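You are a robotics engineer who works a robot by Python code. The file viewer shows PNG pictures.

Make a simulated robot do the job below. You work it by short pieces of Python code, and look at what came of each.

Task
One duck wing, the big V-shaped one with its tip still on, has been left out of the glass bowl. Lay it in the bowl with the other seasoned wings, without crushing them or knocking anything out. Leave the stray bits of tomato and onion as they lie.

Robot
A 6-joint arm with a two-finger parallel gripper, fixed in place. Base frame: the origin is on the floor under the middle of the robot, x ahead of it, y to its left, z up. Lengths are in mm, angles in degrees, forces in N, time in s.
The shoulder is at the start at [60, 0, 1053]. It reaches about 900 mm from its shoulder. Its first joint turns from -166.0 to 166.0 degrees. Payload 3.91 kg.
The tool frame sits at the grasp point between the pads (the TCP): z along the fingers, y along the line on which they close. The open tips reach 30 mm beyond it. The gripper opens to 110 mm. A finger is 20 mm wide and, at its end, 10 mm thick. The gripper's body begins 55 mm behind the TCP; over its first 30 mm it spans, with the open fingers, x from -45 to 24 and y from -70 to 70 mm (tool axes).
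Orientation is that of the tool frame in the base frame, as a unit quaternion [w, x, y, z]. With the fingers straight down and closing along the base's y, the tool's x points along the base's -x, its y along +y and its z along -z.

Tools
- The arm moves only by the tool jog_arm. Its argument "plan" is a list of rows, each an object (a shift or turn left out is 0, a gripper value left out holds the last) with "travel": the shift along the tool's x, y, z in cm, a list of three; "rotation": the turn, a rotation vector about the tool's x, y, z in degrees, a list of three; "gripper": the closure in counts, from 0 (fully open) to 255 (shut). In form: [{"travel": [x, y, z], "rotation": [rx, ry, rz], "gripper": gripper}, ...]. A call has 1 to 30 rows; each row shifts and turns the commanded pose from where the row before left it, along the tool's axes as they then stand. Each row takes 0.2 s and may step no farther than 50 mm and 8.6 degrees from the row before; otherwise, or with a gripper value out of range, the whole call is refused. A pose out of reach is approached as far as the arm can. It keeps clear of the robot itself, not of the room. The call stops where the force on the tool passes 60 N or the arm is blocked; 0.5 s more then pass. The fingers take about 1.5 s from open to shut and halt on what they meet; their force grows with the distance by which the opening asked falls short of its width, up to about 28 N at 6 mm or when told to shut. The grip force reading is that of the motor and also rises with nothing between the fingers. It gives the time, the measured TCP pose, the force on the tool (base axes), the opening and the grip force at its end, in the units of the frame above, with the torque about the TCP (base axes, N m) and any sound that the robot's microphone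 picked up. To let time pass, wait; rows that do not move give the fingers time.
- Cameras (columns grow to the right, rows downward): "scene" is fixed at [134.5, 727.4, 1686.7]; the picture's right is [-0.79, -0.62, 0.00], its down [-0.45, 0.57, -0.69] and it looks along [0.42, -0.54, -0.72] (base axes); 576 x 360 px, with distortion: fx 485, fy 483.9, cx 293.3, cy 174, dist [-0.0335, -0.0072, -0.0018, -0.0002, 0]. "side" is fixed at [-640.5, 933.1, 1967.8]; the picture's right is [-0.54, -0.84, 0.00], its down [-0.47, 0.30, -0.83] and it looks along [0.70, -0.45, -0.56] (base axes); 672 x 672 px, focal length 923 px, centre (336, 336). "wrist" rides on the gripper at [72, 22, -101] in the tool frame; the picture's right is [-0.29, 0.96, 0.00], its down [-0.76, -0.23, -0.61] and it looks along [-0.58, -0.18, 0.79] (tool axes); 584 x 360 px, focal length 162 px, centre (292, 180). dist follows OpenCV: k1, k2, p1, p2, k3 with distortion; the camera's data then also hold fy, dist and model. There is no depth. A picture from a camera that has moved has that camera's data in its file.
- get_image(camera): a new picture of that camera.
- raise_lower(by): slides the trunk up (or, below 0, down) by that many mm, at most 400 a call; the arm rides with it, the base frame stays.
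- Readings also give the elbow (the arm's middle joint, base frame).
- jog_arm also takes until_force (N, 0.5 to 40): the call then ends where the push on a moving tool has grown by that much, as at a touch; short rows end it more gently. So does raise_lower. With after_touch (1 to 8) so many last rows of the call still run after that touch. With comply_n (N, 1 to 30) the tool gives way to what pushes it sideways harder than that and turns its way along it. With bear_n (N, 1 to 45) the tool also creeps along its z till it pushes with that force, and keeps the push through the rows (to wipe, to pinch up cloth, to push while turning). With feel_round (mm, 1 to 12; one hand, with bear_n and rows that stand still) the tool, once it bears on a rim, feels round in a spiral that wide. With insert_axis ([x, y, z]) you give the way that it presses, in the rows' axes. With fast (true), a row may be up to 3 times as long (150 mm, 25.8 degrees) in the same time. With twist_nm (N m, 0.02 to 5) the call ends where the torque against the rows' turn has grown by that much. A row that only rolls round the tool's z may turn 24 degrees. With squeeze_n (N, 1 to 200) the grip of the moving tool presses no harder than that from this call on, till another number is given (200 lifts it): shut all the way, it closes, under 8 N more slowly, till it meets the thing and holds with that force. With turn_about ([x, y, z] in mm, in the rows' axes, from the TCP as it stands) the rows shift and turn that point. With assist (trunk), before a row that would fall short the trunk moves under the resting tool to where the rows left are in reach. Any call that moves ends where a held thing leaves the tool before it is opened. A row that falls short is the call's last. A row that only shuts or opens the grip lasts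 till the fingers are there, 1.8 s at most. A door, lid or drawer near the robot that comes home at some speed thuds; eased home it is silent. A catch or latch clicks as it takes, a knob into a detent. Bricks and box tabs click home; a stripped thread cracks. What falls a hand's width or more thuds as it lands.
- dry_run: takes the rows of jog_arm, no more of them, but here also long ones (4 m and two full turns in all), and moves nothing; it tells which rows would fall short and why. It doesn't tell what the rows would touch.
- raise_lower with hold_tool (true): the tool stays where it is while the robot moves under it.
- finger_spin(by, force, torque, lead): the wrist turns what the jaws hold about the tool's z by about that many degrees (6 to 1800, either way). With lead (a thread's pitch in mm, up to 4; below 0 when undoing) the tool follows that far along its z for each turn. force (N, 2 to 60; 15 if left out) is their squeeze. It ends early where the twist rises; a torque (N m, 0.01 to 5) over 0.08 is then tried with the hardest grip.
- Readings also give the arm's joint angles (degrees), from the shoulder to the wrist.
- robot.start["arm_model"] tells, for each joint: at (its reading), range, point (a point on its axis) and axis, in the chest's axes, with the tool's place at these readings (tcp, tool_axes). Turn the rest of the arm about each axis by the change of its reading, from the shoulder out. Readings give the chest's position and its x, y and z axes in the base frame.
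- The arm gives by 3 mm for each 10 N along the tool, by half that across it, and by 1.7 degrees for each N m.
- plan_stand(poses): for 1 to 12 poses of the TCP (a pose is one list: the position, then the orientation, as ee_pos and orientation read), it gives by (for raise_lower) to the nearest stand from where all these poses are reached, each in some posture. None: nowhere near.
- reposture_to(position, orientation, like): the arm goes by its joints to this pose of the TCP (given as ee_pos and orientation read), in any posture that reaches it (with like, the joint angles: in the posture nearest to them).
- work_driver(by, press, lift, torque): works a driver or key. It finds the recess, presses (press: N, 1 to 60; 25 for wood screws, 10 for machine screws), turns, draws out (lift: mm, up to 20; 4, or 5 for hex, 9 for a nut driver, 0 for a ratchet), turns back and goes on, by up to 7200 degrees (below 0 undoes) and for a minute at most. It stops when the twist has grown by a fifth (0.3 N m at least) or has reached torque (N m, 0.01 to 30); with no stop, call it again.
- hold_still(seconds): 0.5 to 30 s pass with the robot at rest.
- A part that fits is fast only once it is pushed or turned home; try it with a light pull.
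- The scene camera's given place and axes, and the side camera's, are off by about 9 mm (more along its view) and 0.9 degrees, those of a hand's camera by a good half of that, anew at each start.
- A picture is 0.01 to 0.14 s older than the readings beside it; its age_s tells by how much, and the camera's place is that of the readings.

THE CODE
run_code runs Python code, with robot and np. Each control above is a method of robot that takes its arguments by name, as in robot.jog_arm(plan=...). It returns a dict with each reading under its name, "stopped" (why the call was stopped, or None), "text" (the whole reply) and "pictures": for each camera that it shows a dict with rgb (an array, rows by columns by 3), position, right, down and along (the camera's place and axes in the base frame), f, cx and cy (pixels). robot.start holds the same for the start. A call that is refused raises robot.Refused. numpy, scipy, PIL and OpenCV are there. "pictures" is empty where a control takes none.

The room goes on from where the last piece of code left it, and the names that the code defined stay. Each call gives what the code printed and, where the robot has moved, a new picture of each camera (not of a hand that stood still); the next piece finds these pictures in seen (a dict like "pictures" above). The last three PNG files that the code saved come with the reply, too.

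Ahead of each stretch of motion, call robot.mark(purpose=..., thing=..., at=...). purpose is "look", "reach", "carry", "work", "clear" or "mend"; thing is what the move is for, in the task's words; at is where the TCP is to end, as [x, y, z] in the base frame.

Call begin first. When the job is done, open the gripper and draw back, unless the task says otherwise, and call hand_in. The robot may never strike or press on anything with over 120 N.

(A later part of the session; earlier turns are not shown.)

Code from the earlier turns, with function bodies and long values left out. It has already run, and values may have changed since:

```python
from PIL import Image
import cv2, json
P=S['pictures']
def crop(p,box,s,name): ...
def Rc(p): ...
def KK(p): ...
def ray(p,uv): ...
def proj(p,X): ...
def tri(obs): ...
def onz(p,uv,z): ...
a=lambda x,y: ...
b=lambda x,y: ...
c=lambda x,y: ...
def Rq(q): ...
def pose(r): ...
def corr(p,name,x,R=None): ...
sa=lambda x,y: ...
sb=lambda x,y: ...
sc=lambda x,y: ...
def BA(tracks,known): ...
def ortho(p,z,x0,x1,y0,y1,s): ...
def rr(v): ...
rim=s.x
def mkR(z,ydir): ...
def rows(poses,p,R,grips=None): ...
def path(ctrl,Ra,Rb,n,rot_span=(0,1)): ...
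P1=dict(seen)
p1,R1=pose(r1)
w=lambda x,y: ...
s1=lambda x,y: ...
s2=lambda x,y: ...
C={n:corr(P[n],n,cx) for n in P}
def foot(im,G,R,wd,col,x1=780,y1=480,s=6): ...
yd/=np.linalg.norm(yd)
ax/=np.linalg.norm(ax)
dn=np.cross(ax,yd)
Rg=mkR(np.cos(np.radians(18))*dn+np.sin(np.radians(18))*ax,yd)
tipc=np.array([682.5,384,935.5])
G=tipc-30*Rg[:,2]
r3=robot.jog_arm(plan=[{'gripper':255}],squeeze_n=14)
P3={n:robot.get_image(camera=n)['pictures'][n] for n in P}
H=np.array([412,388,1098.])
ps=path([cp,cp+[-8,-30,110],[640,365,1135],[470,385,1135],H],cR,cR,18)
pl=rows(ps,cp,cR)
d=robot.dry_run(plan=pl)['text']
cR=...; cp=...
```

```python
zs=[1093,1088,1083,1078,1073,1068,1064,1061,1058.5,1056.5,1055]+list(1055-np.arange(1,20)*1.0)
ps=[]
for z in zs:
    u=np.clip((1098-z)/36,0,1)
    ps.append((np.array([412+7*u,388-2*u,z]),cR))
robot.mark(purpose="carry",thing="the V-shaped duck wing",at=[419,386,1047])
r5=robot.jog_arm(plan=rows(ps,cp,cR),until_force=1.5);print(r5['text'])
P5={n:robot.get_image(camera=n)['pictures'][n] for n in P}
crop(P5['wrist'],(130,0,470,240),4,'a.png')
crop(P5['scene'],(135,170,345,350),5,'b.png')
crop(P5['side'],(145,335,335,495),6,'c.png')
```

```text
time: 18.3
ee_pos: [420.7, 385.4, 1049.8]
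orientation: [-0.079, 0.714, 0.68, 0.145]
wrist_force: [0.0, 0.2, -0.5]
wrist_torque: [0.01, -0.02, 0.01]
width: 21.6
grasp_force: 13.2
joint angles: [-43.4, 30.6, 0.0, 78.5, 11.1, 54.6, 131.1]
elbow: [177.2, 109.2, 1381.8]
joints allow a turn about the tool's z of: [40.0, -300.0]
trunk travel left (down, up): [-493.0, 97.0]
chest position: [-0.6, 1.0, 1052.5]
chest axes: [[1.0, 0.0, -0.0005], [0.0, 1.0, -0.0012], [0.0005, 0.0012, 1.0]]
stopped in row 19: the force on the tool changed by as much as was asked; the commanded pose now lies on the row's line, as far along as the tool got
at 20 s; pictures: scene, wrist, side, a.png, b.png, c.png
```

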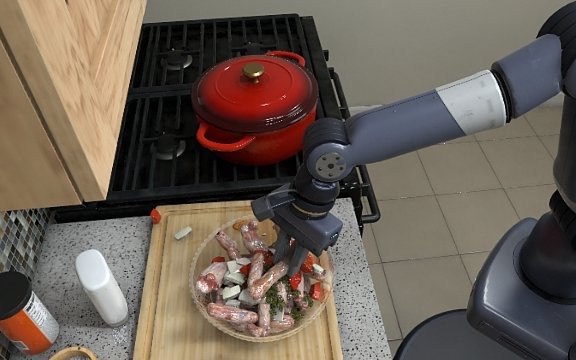

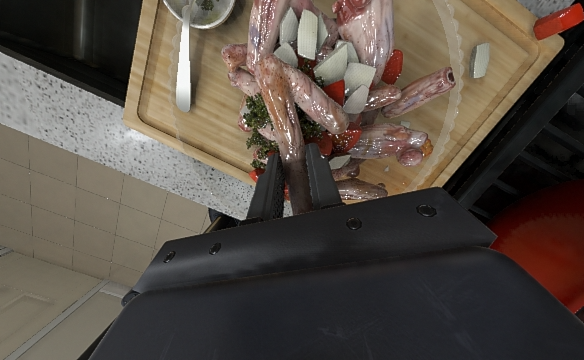

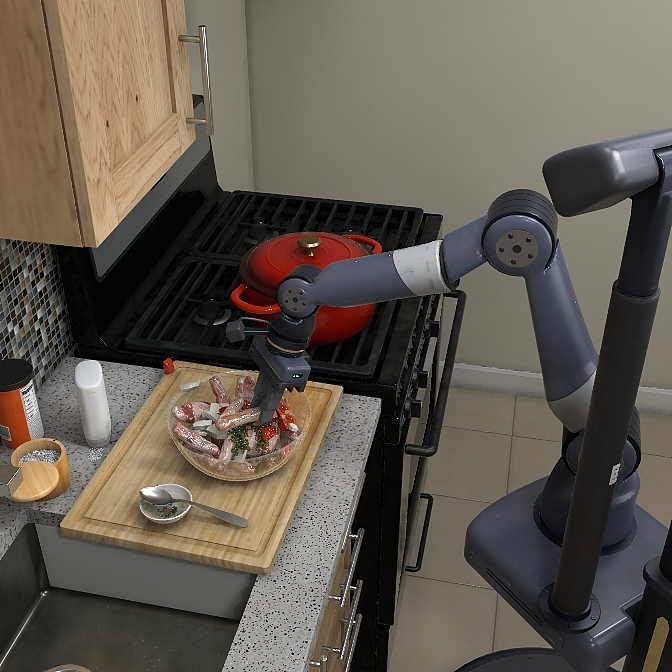

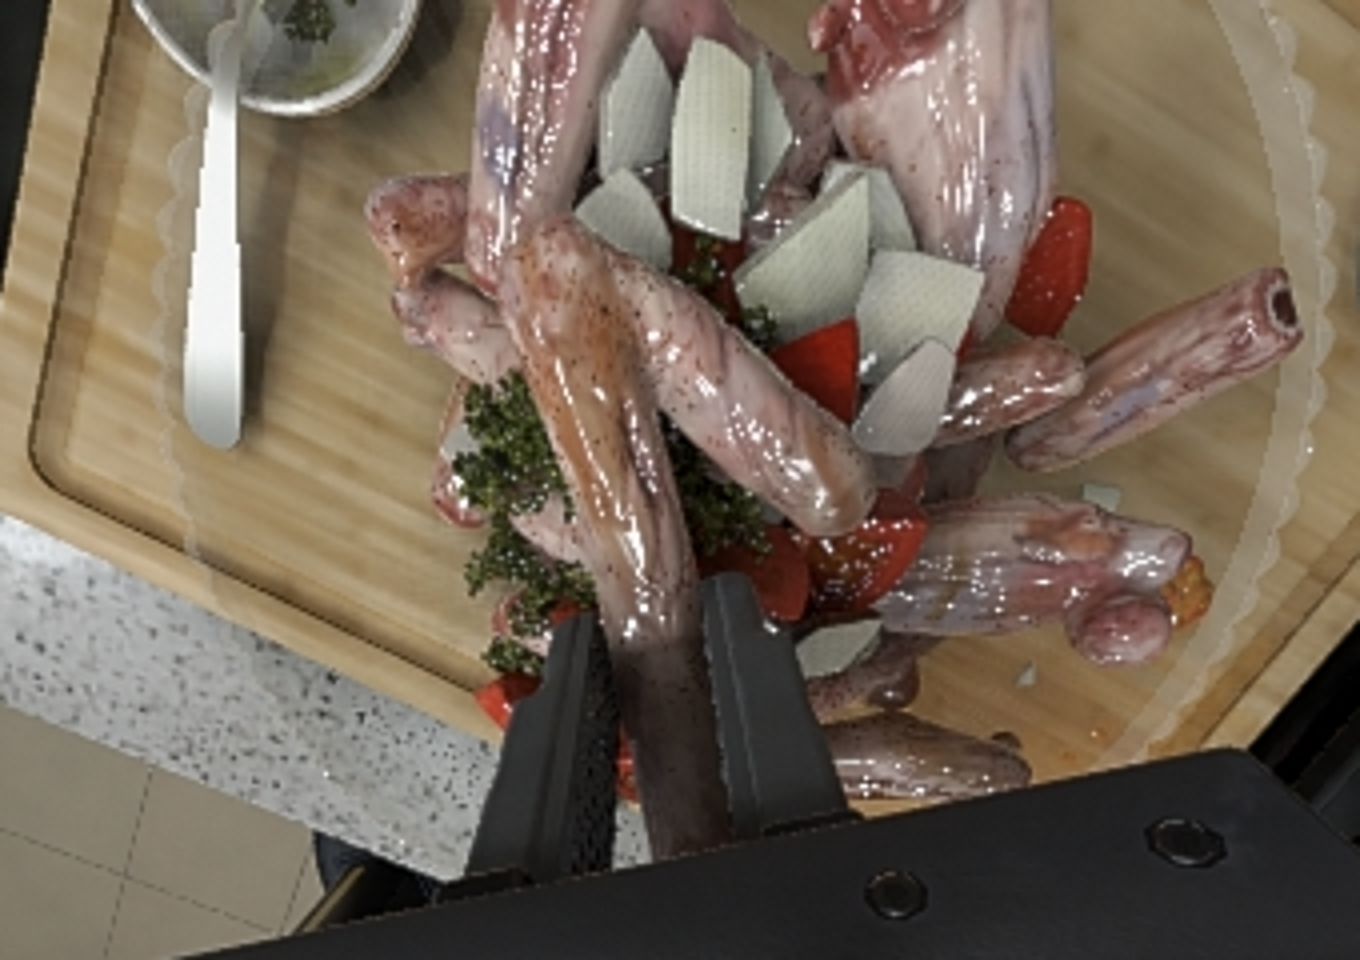

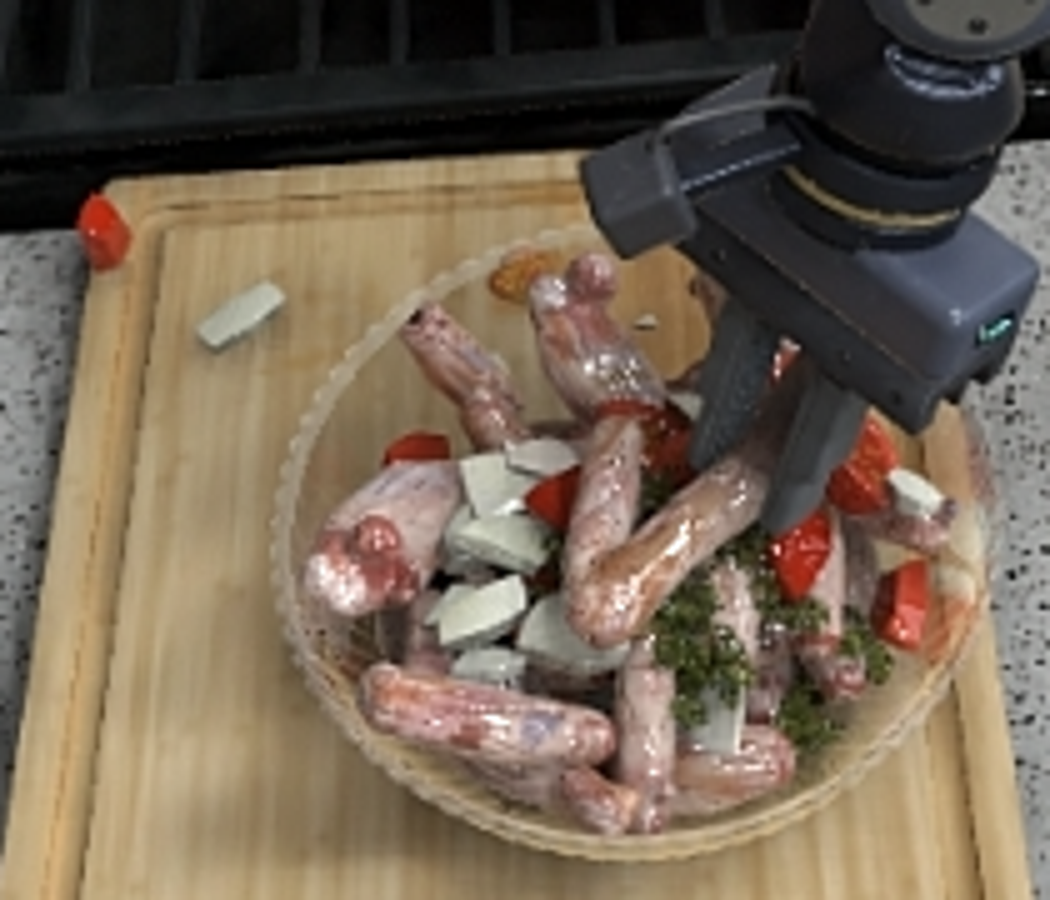

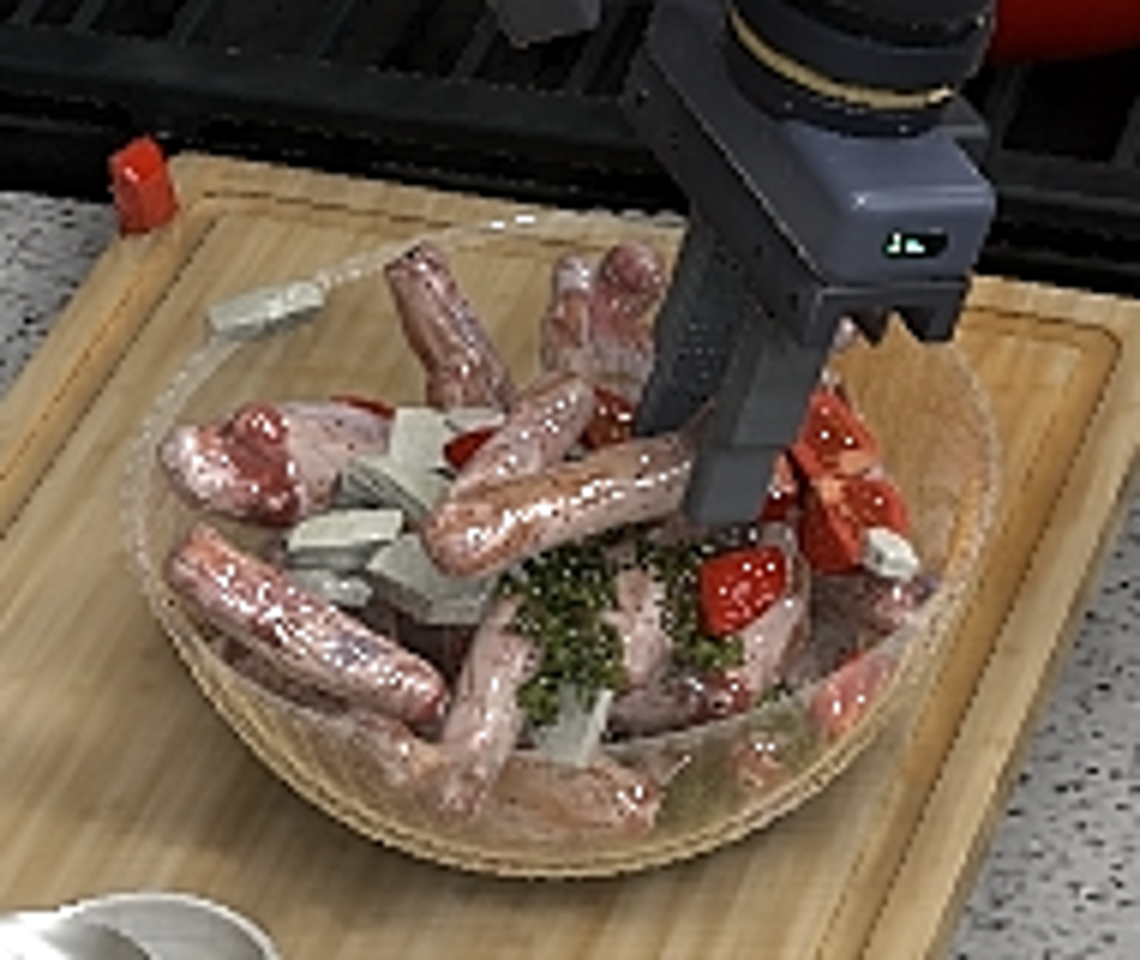

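```python
cp,_=pose(r5)
E=cp+np.array([-20,-50,135.])
robot.mark(purpose="clear",thing="the V-shaped duck wing",at=E.tolist())
r6=robot.jog_arm(plan=[{'gripper':160}]);print(r6['text'])
P6={n:robot.get_image(camera=n)['pictures'][n] for n in P}
crop(P6['wrist'],(130,0,470,240),4,'a.png')
crop(P6['scene'],(135,170,345,350),5,'b.png')
crop(P6['side'],(145,335,335,495),6,'c.png')
```

```text
time: 21.6
ee_pos: [420.4, 385.8, 1050.1]
orientation: [-0.078, 0.714, 0.68, 0.145]
wrist_force: [0.6, 0.5, -0.3]
mean force: [-0.18, 0.14, -0.14]
wrist_torque: [0.02, -0.01, -0.01]
width: 40.7
grasp_force: 0.0
joint angles: [-43.5, 30.6, 0.0, 78.4, 11.0, 54.7, 131.2]
elbow: [177.2, 109.2, 1381.8]
joints allow a turn about the tool's z of: [40.0, -300.0]
trunk travel left (down, up): [-493.0, 97.0]
chest position: [-0.6, 1.0, 1052.5]
chest axes: [[1.0, 0.0, -0.0005], [0.0, 1.0, -0.0012], [0.0005, 0.0012, 1.0]]
at 23 s; pictures: scene, wrist, side, a.png, b.png, c.png
```

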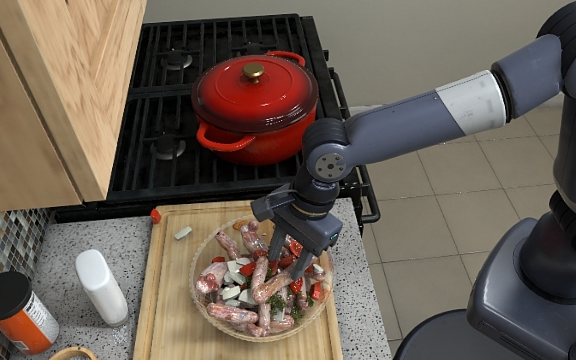

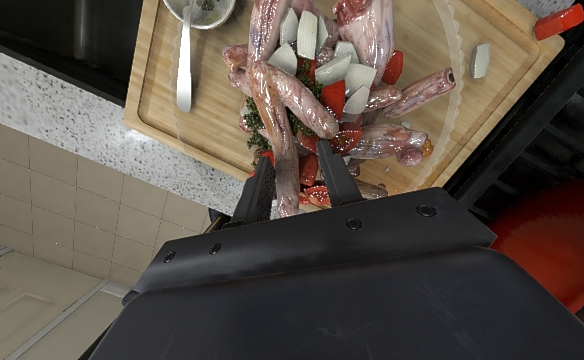

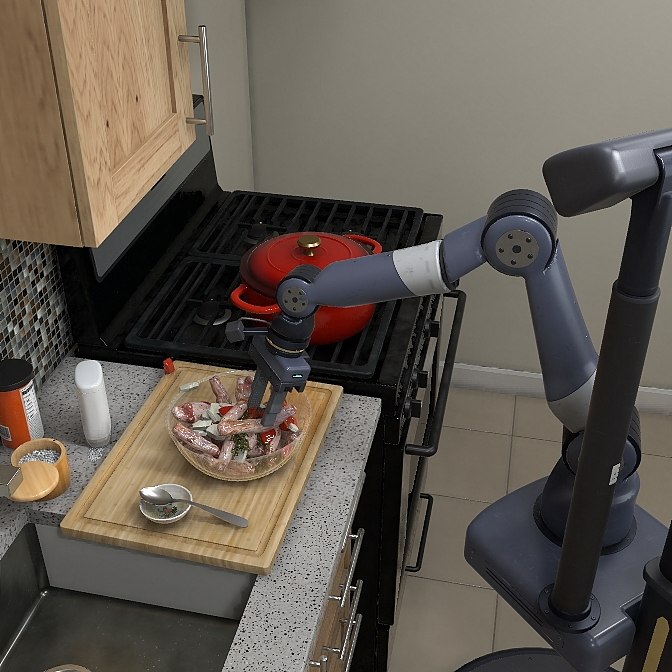

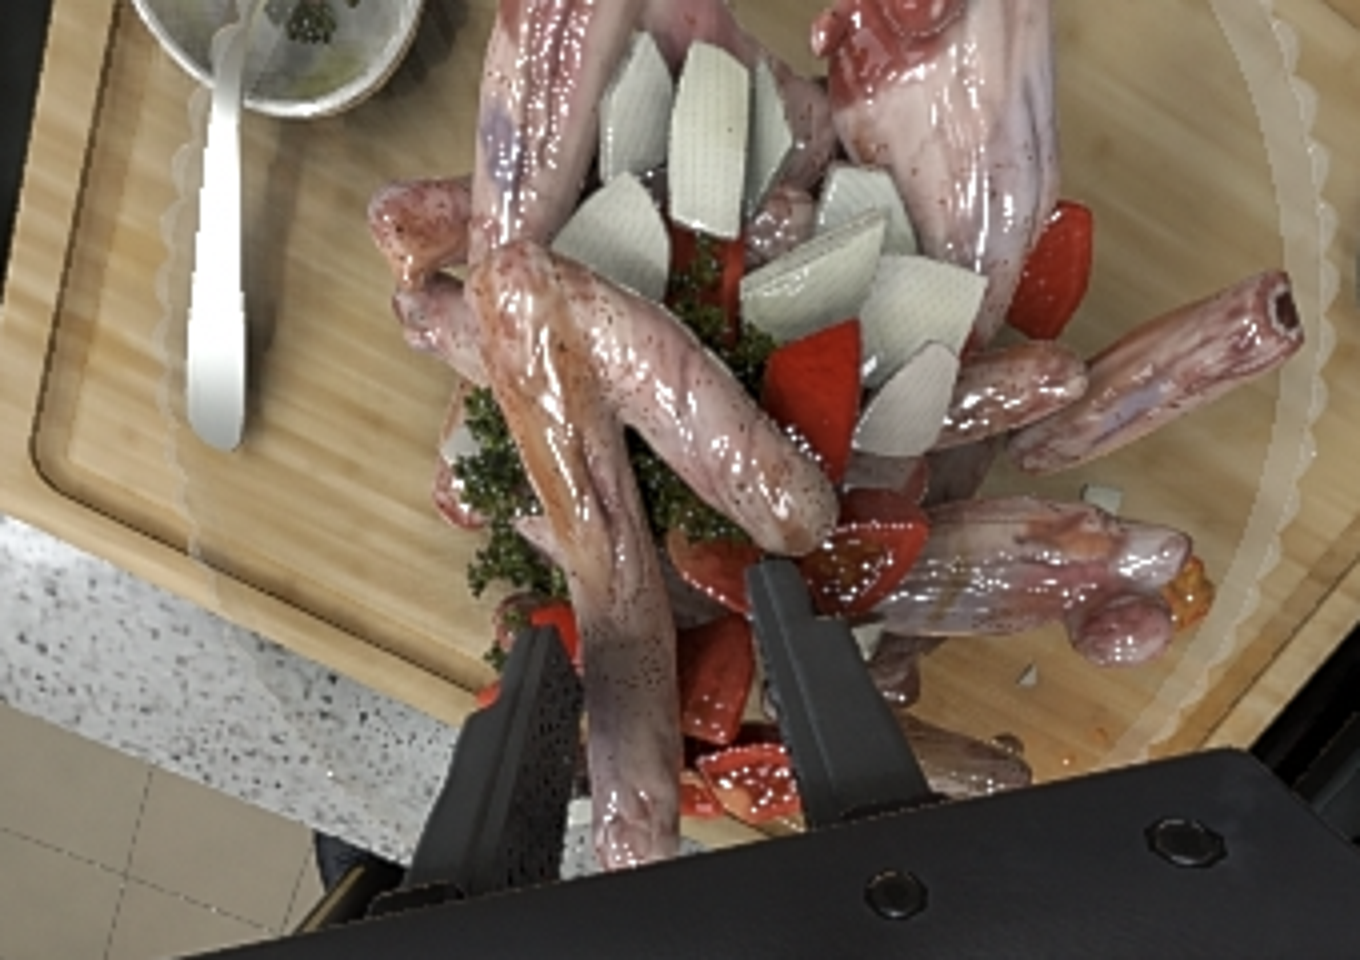

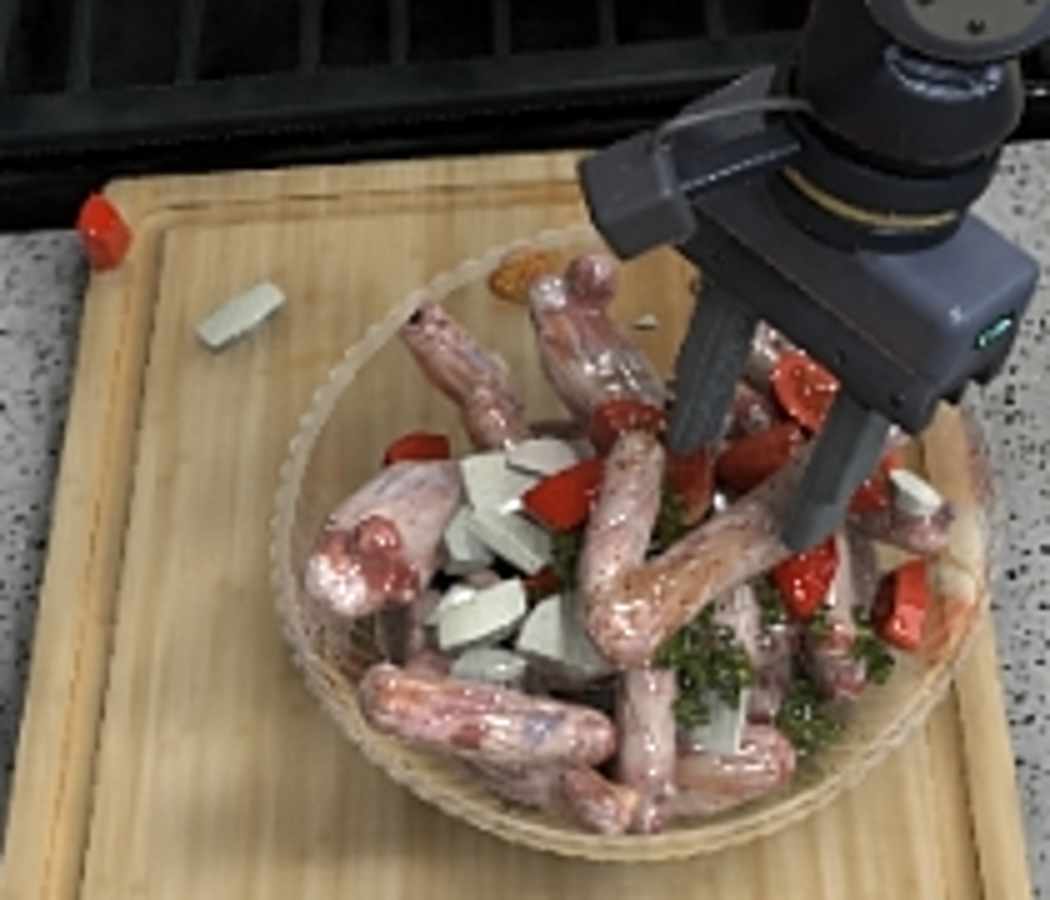

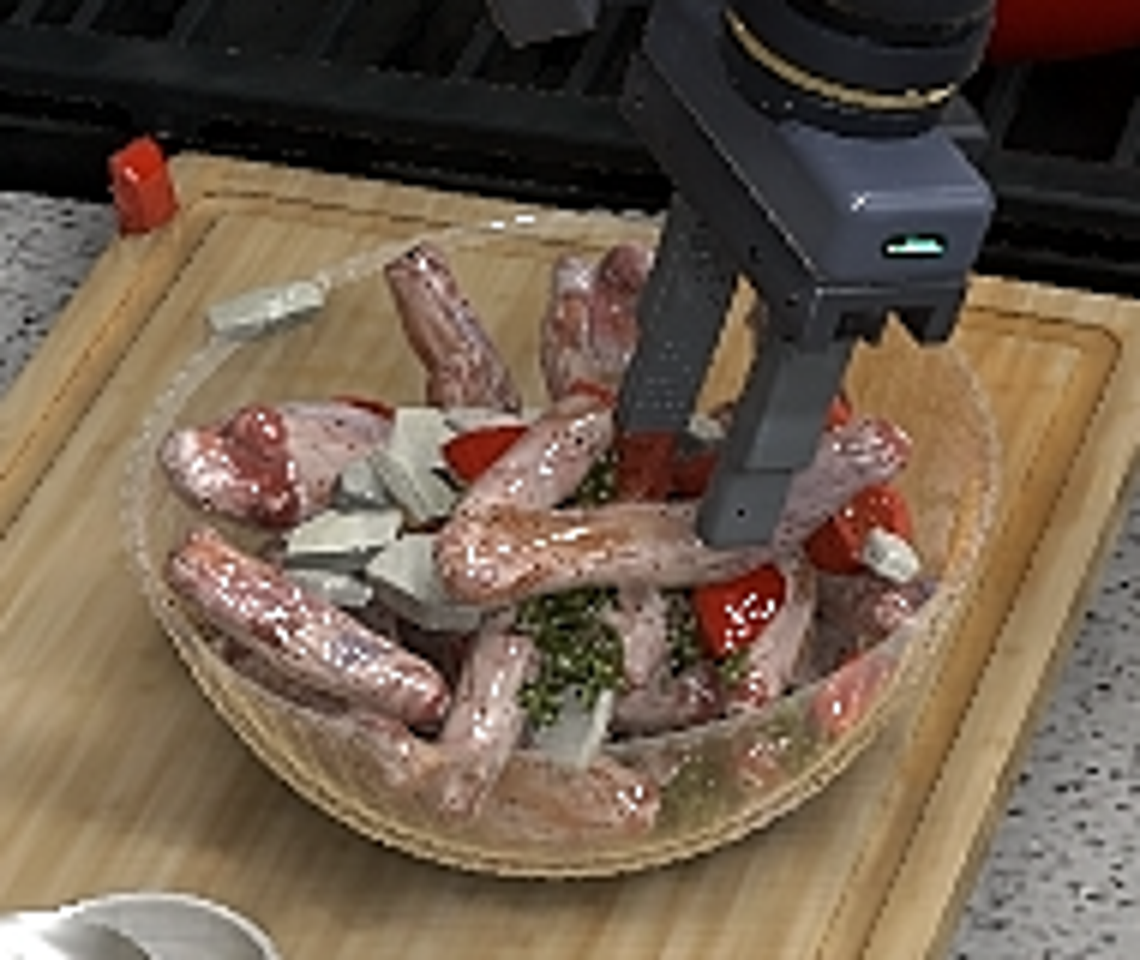

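```python
ps=path([cp,cp+[-9,-6,60],E],cR,cR,11)
g=[160,160,160,160,140,110,80,50,20,0,0]
r7=robot.jog_arm(plan=rows(ps,cp,cR,g));print(r7['text'])
P7={n:robot.get_image(camera=n)['pictures'][n] for n in P}
crop(P7['wrist'],(170,0,490,220),4,'a.png')
crop(P7['scene'],(135,170,345,350),5,'b.png')
crop(P7['side'],(145,335,335,495),6,'c.png')
```

```text
time: 28.7
ee_pos: [399.0, 336.0, 1185.2]
orientation: [-0.078, 0.714, 0.68, 0.146]
wrist_force: [0.2, -0.6, 0.2]
wrist_torque: [0.0, 0.01, 0.03]
width: 109.6
grasp_force: 0.1
joint angles: [-40.5, 17.6, 0.0, 72.3, 10.2, 73.9, 131.9]
elbow: [122.2, 51.6, 1408.3]
joints allow a turn about the tool's z of: [40.0, -300.0]
trunk travel left (down, up): [-493.0, 97.0]
chest position: [-0.8, 0.7, 1052.5]
chest axes: [[1.0, 0.0, -0.0003], [0.0, 1.0, -0.001], [0.0003, 0.001, 1.0]]
at 30 s; pictures: scene, wrist, side, a.png, b.png, c.png
```

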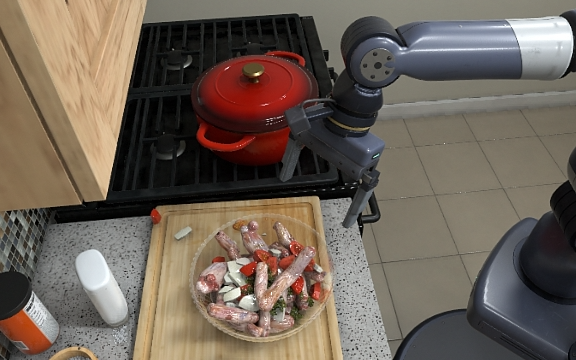

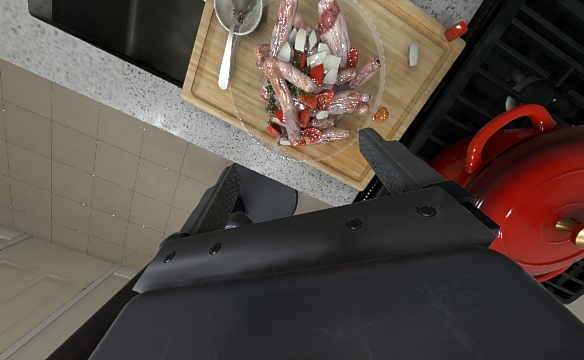

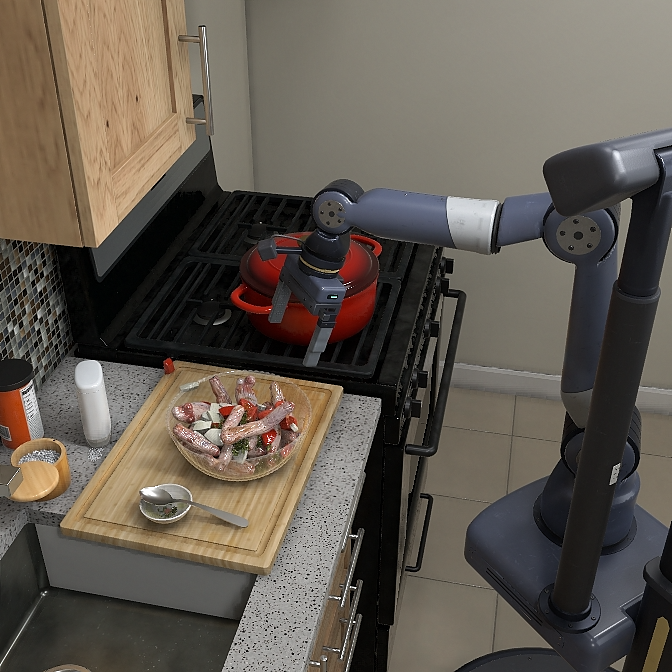

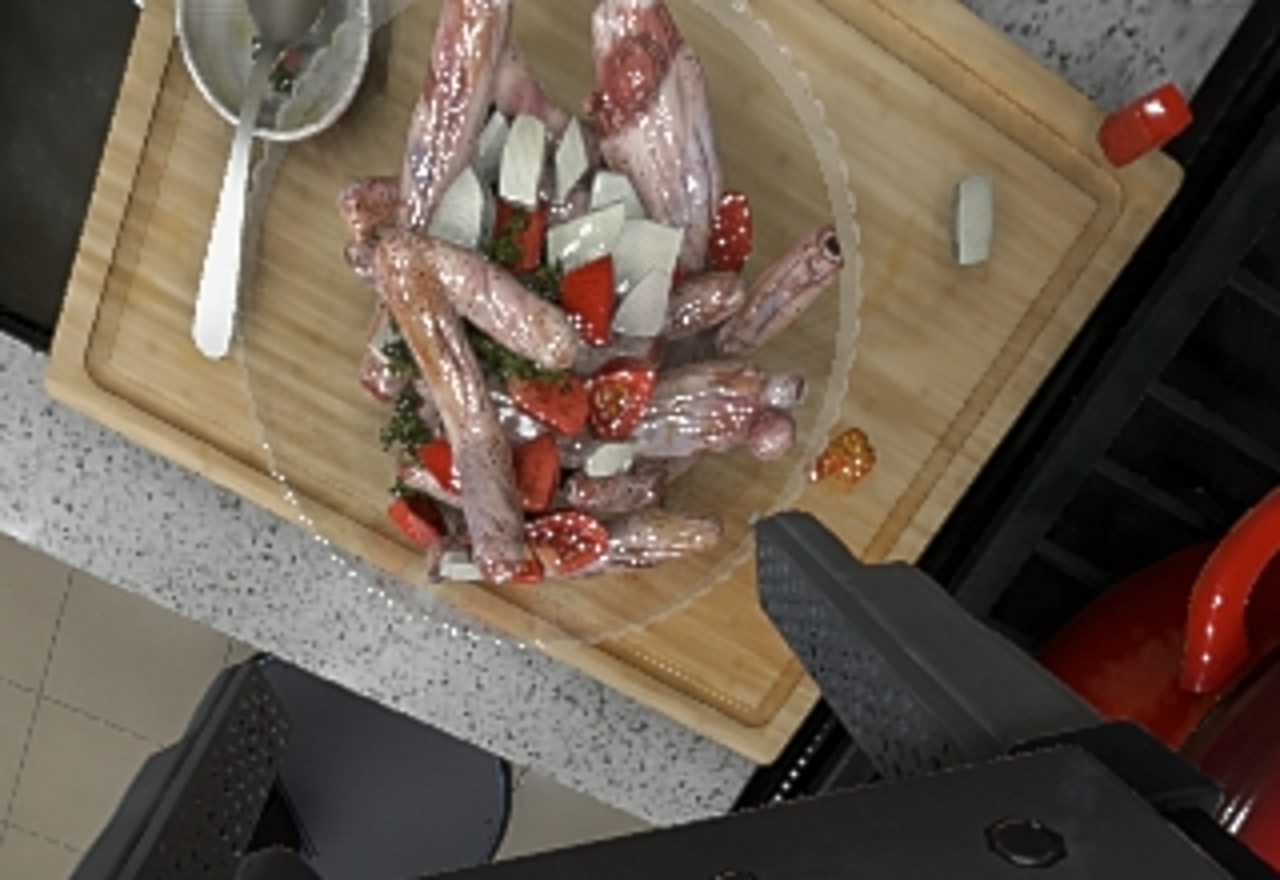

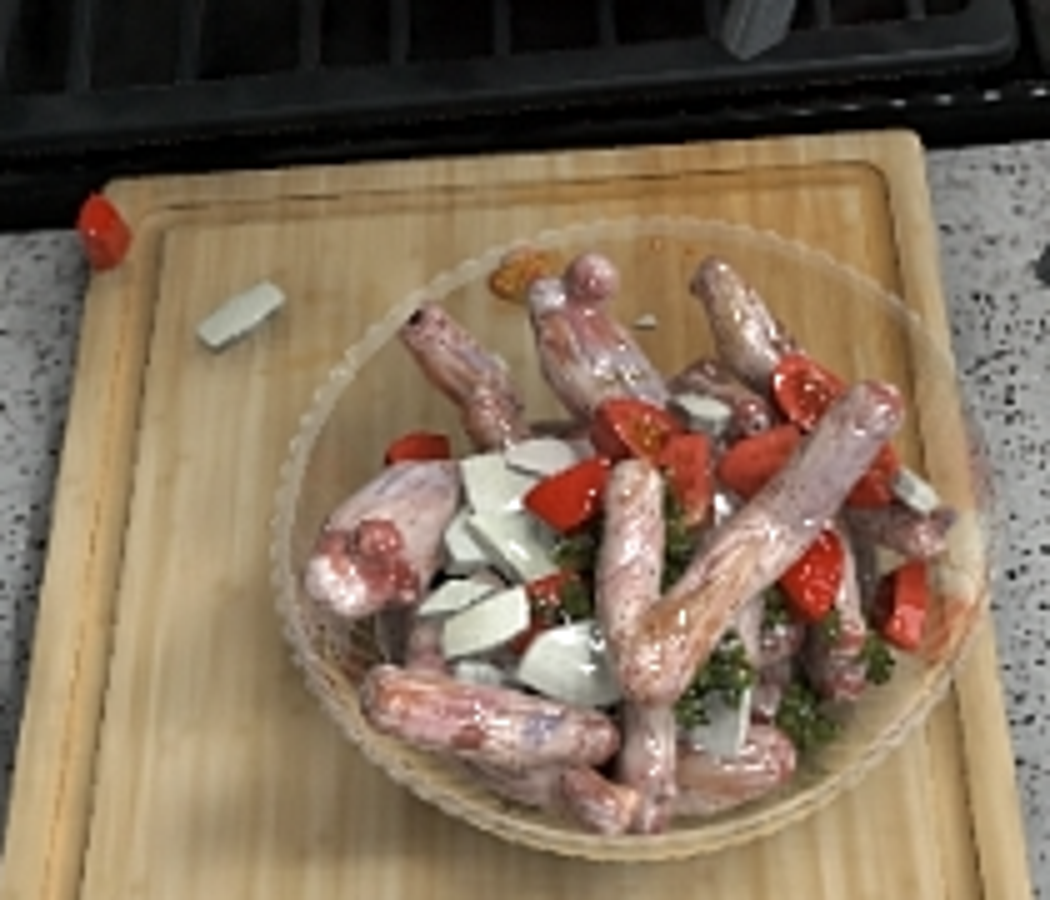

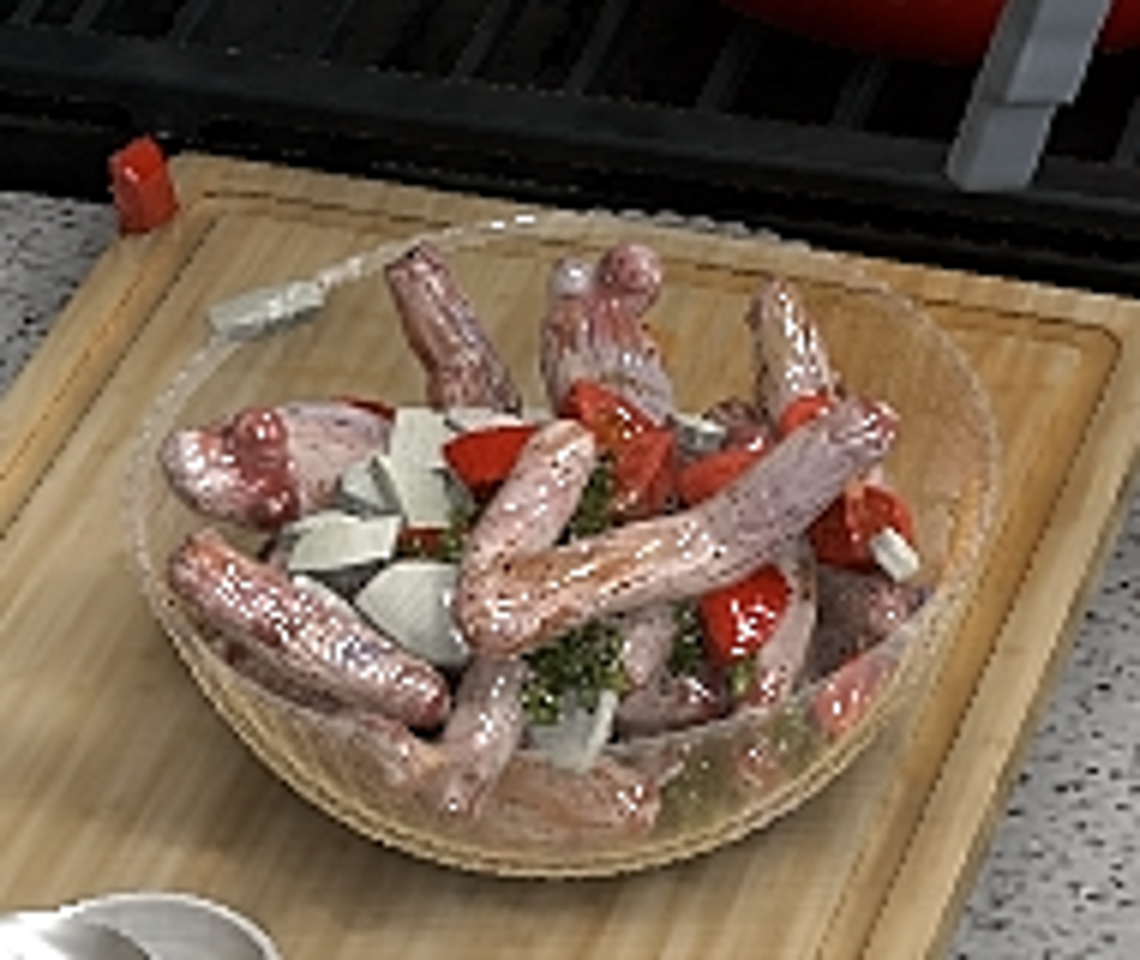

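```python
r8=robot.hold_still(seconds=2);print(r8['text'])
P8={n:robot.get_image(camera=n)['pictures'][n] for n in P}
crop(P8['scene'],(135,170,345,350),5,'b.png')
crop(P8['side'],(145,335,335,495),6,'c.png')
bl=lambda p:cv2.GaussianBlur(p['rgb'].astype(np.float32),(0,0),1)
Image.fromarray(np.uint8(np.clip(np.hstack([abs(bl(P8['side'])-bl(P7['side'])),abs(bl(P8['side'])-bl(P['side']))])*3,0,255))).save('a.png')
for k,(u,v) in {'elbow':((655,680),(497,620)),'tip':((878,403),(872,425)),'end':((635,480),(565,443))}.items():
    X,e=tri([(C['scene'],a(*u)),(C['side'],b(*v))]);print(k,X,np.linalg.norm(X[:2]-rim[:2]))
```

```text
time: 35.5
ee_pos: [399.1, 336.2, 1184.8]
orientation: [-0.077, 0.715, 0.68, 0.144]
wrist_force: [-0.2, 0.0, -0.3]
mean force: [0.05, 0.22, -0.04]
wrist_torque: [0.03, -0.03, -0.07]
width: 109.6
grasp_force: 0.1
joint angles: [-40.5, 17.7, 0.0, 72.3, 10.1, 73.9, 131.9]
elbow: [122.2, 51.6, 1408.3]
trunk travel left (down, up): [-493.0, 97.0]
chest position: [-0.7, 0.8, 1052.5]
chest axes: [[1.0, 0.0, -0.0004], [0.0, 1.0, -0.001], [0.0004, 0.001, 1.0]]
elbow [ 402.   466.1 1016.8] 65.05762199041251
tip [ 405.2  349.3 1030.8] 85.01025151022112
end [ 451.6  418.9 1023.4] 3.494869246331613
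at 37 s; pictures: scene, wrist, side, b.png, c.png, a.png
```

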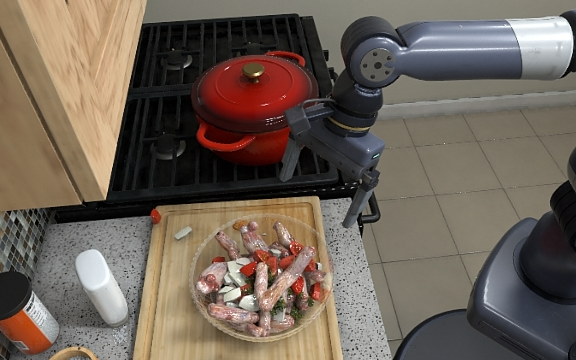

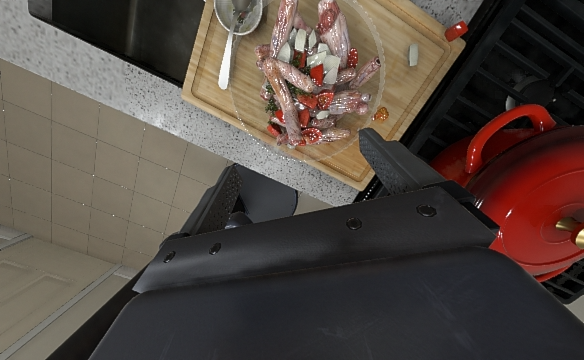

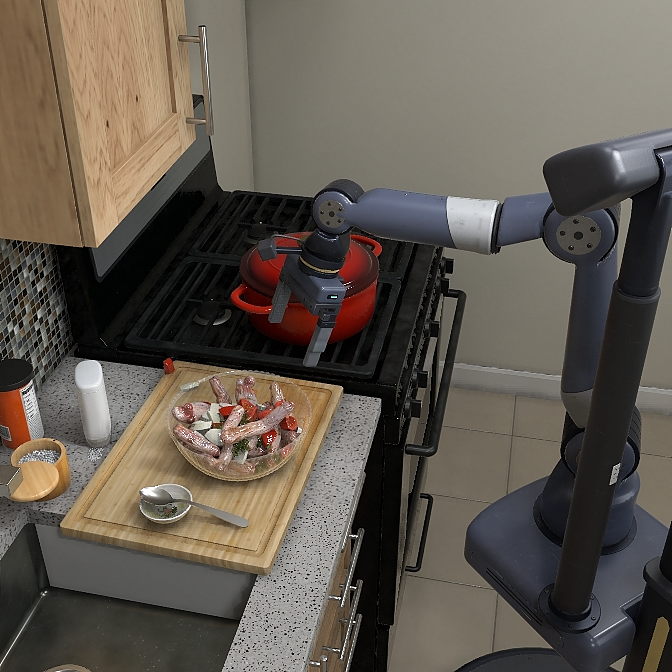

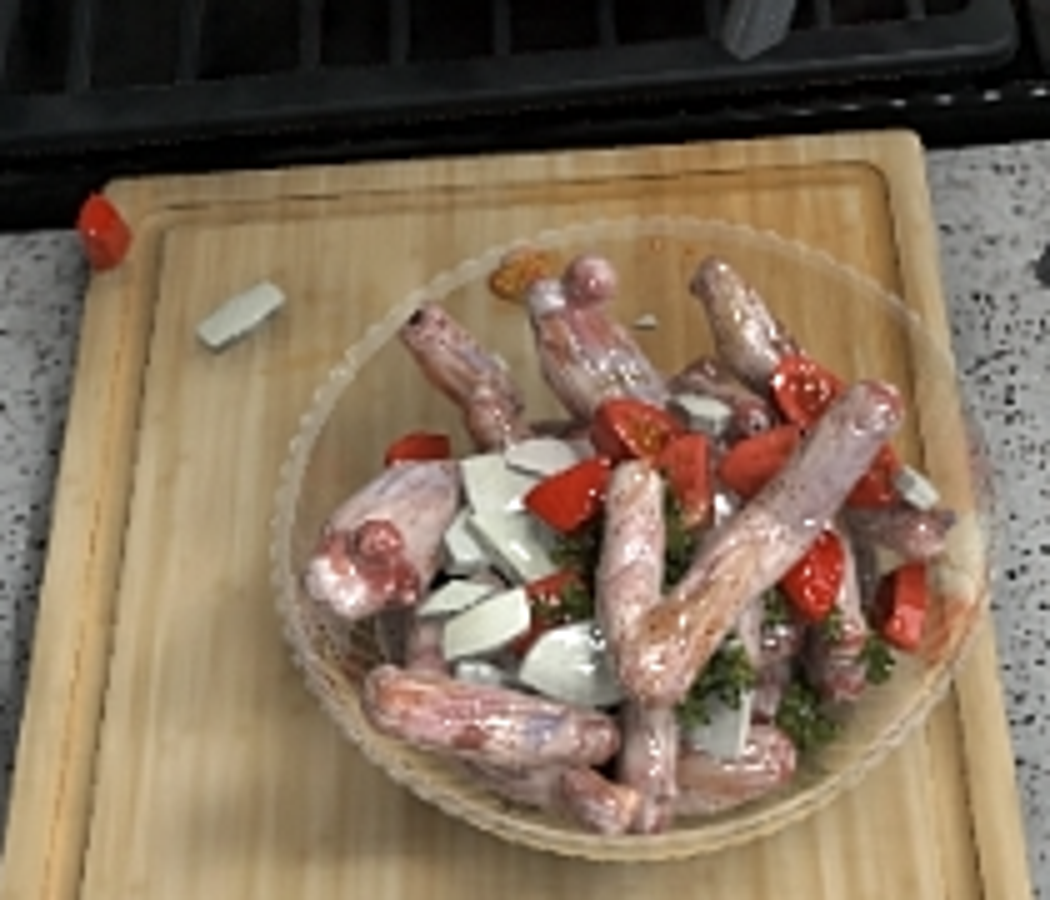

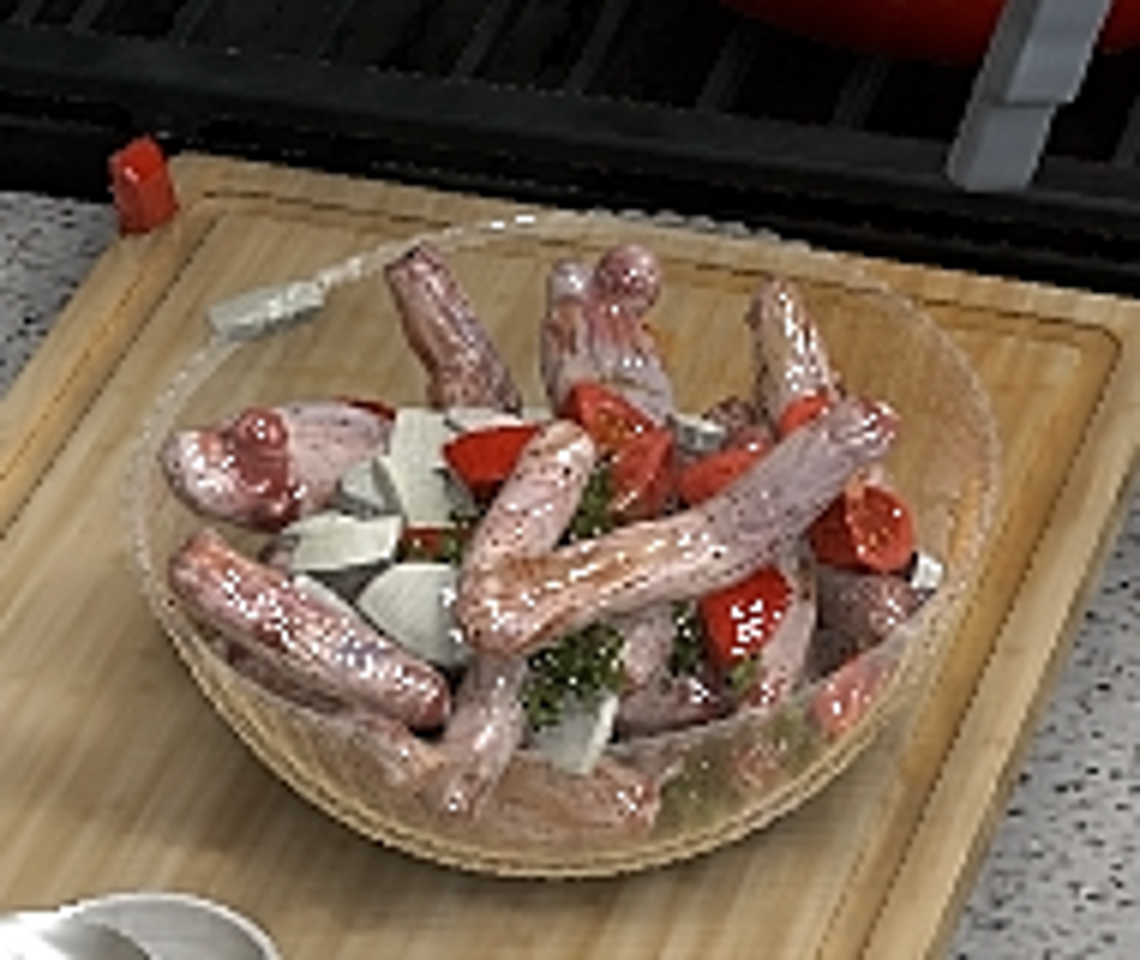

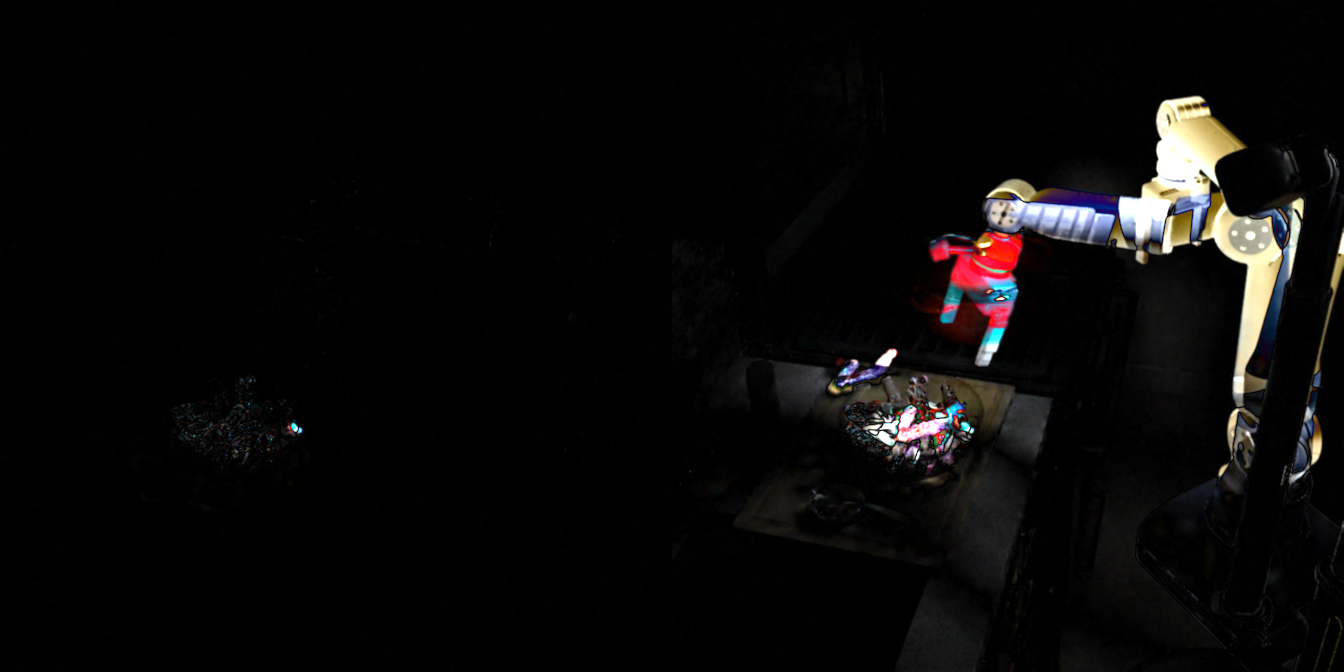

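```python
P9={n:robot.get_image(camera=n)['pictures'][n] for n in P}
crop(P9['wrist'],(210,20,400,190),6,'a.png')
crop(P9['scene'],(135,170,345,350),5,'b.png')
crop(P9['side'],(145,335,335,495),6,'c.png')
```

```text
at 41 s; pictures: a.png, b.png, c.png
```

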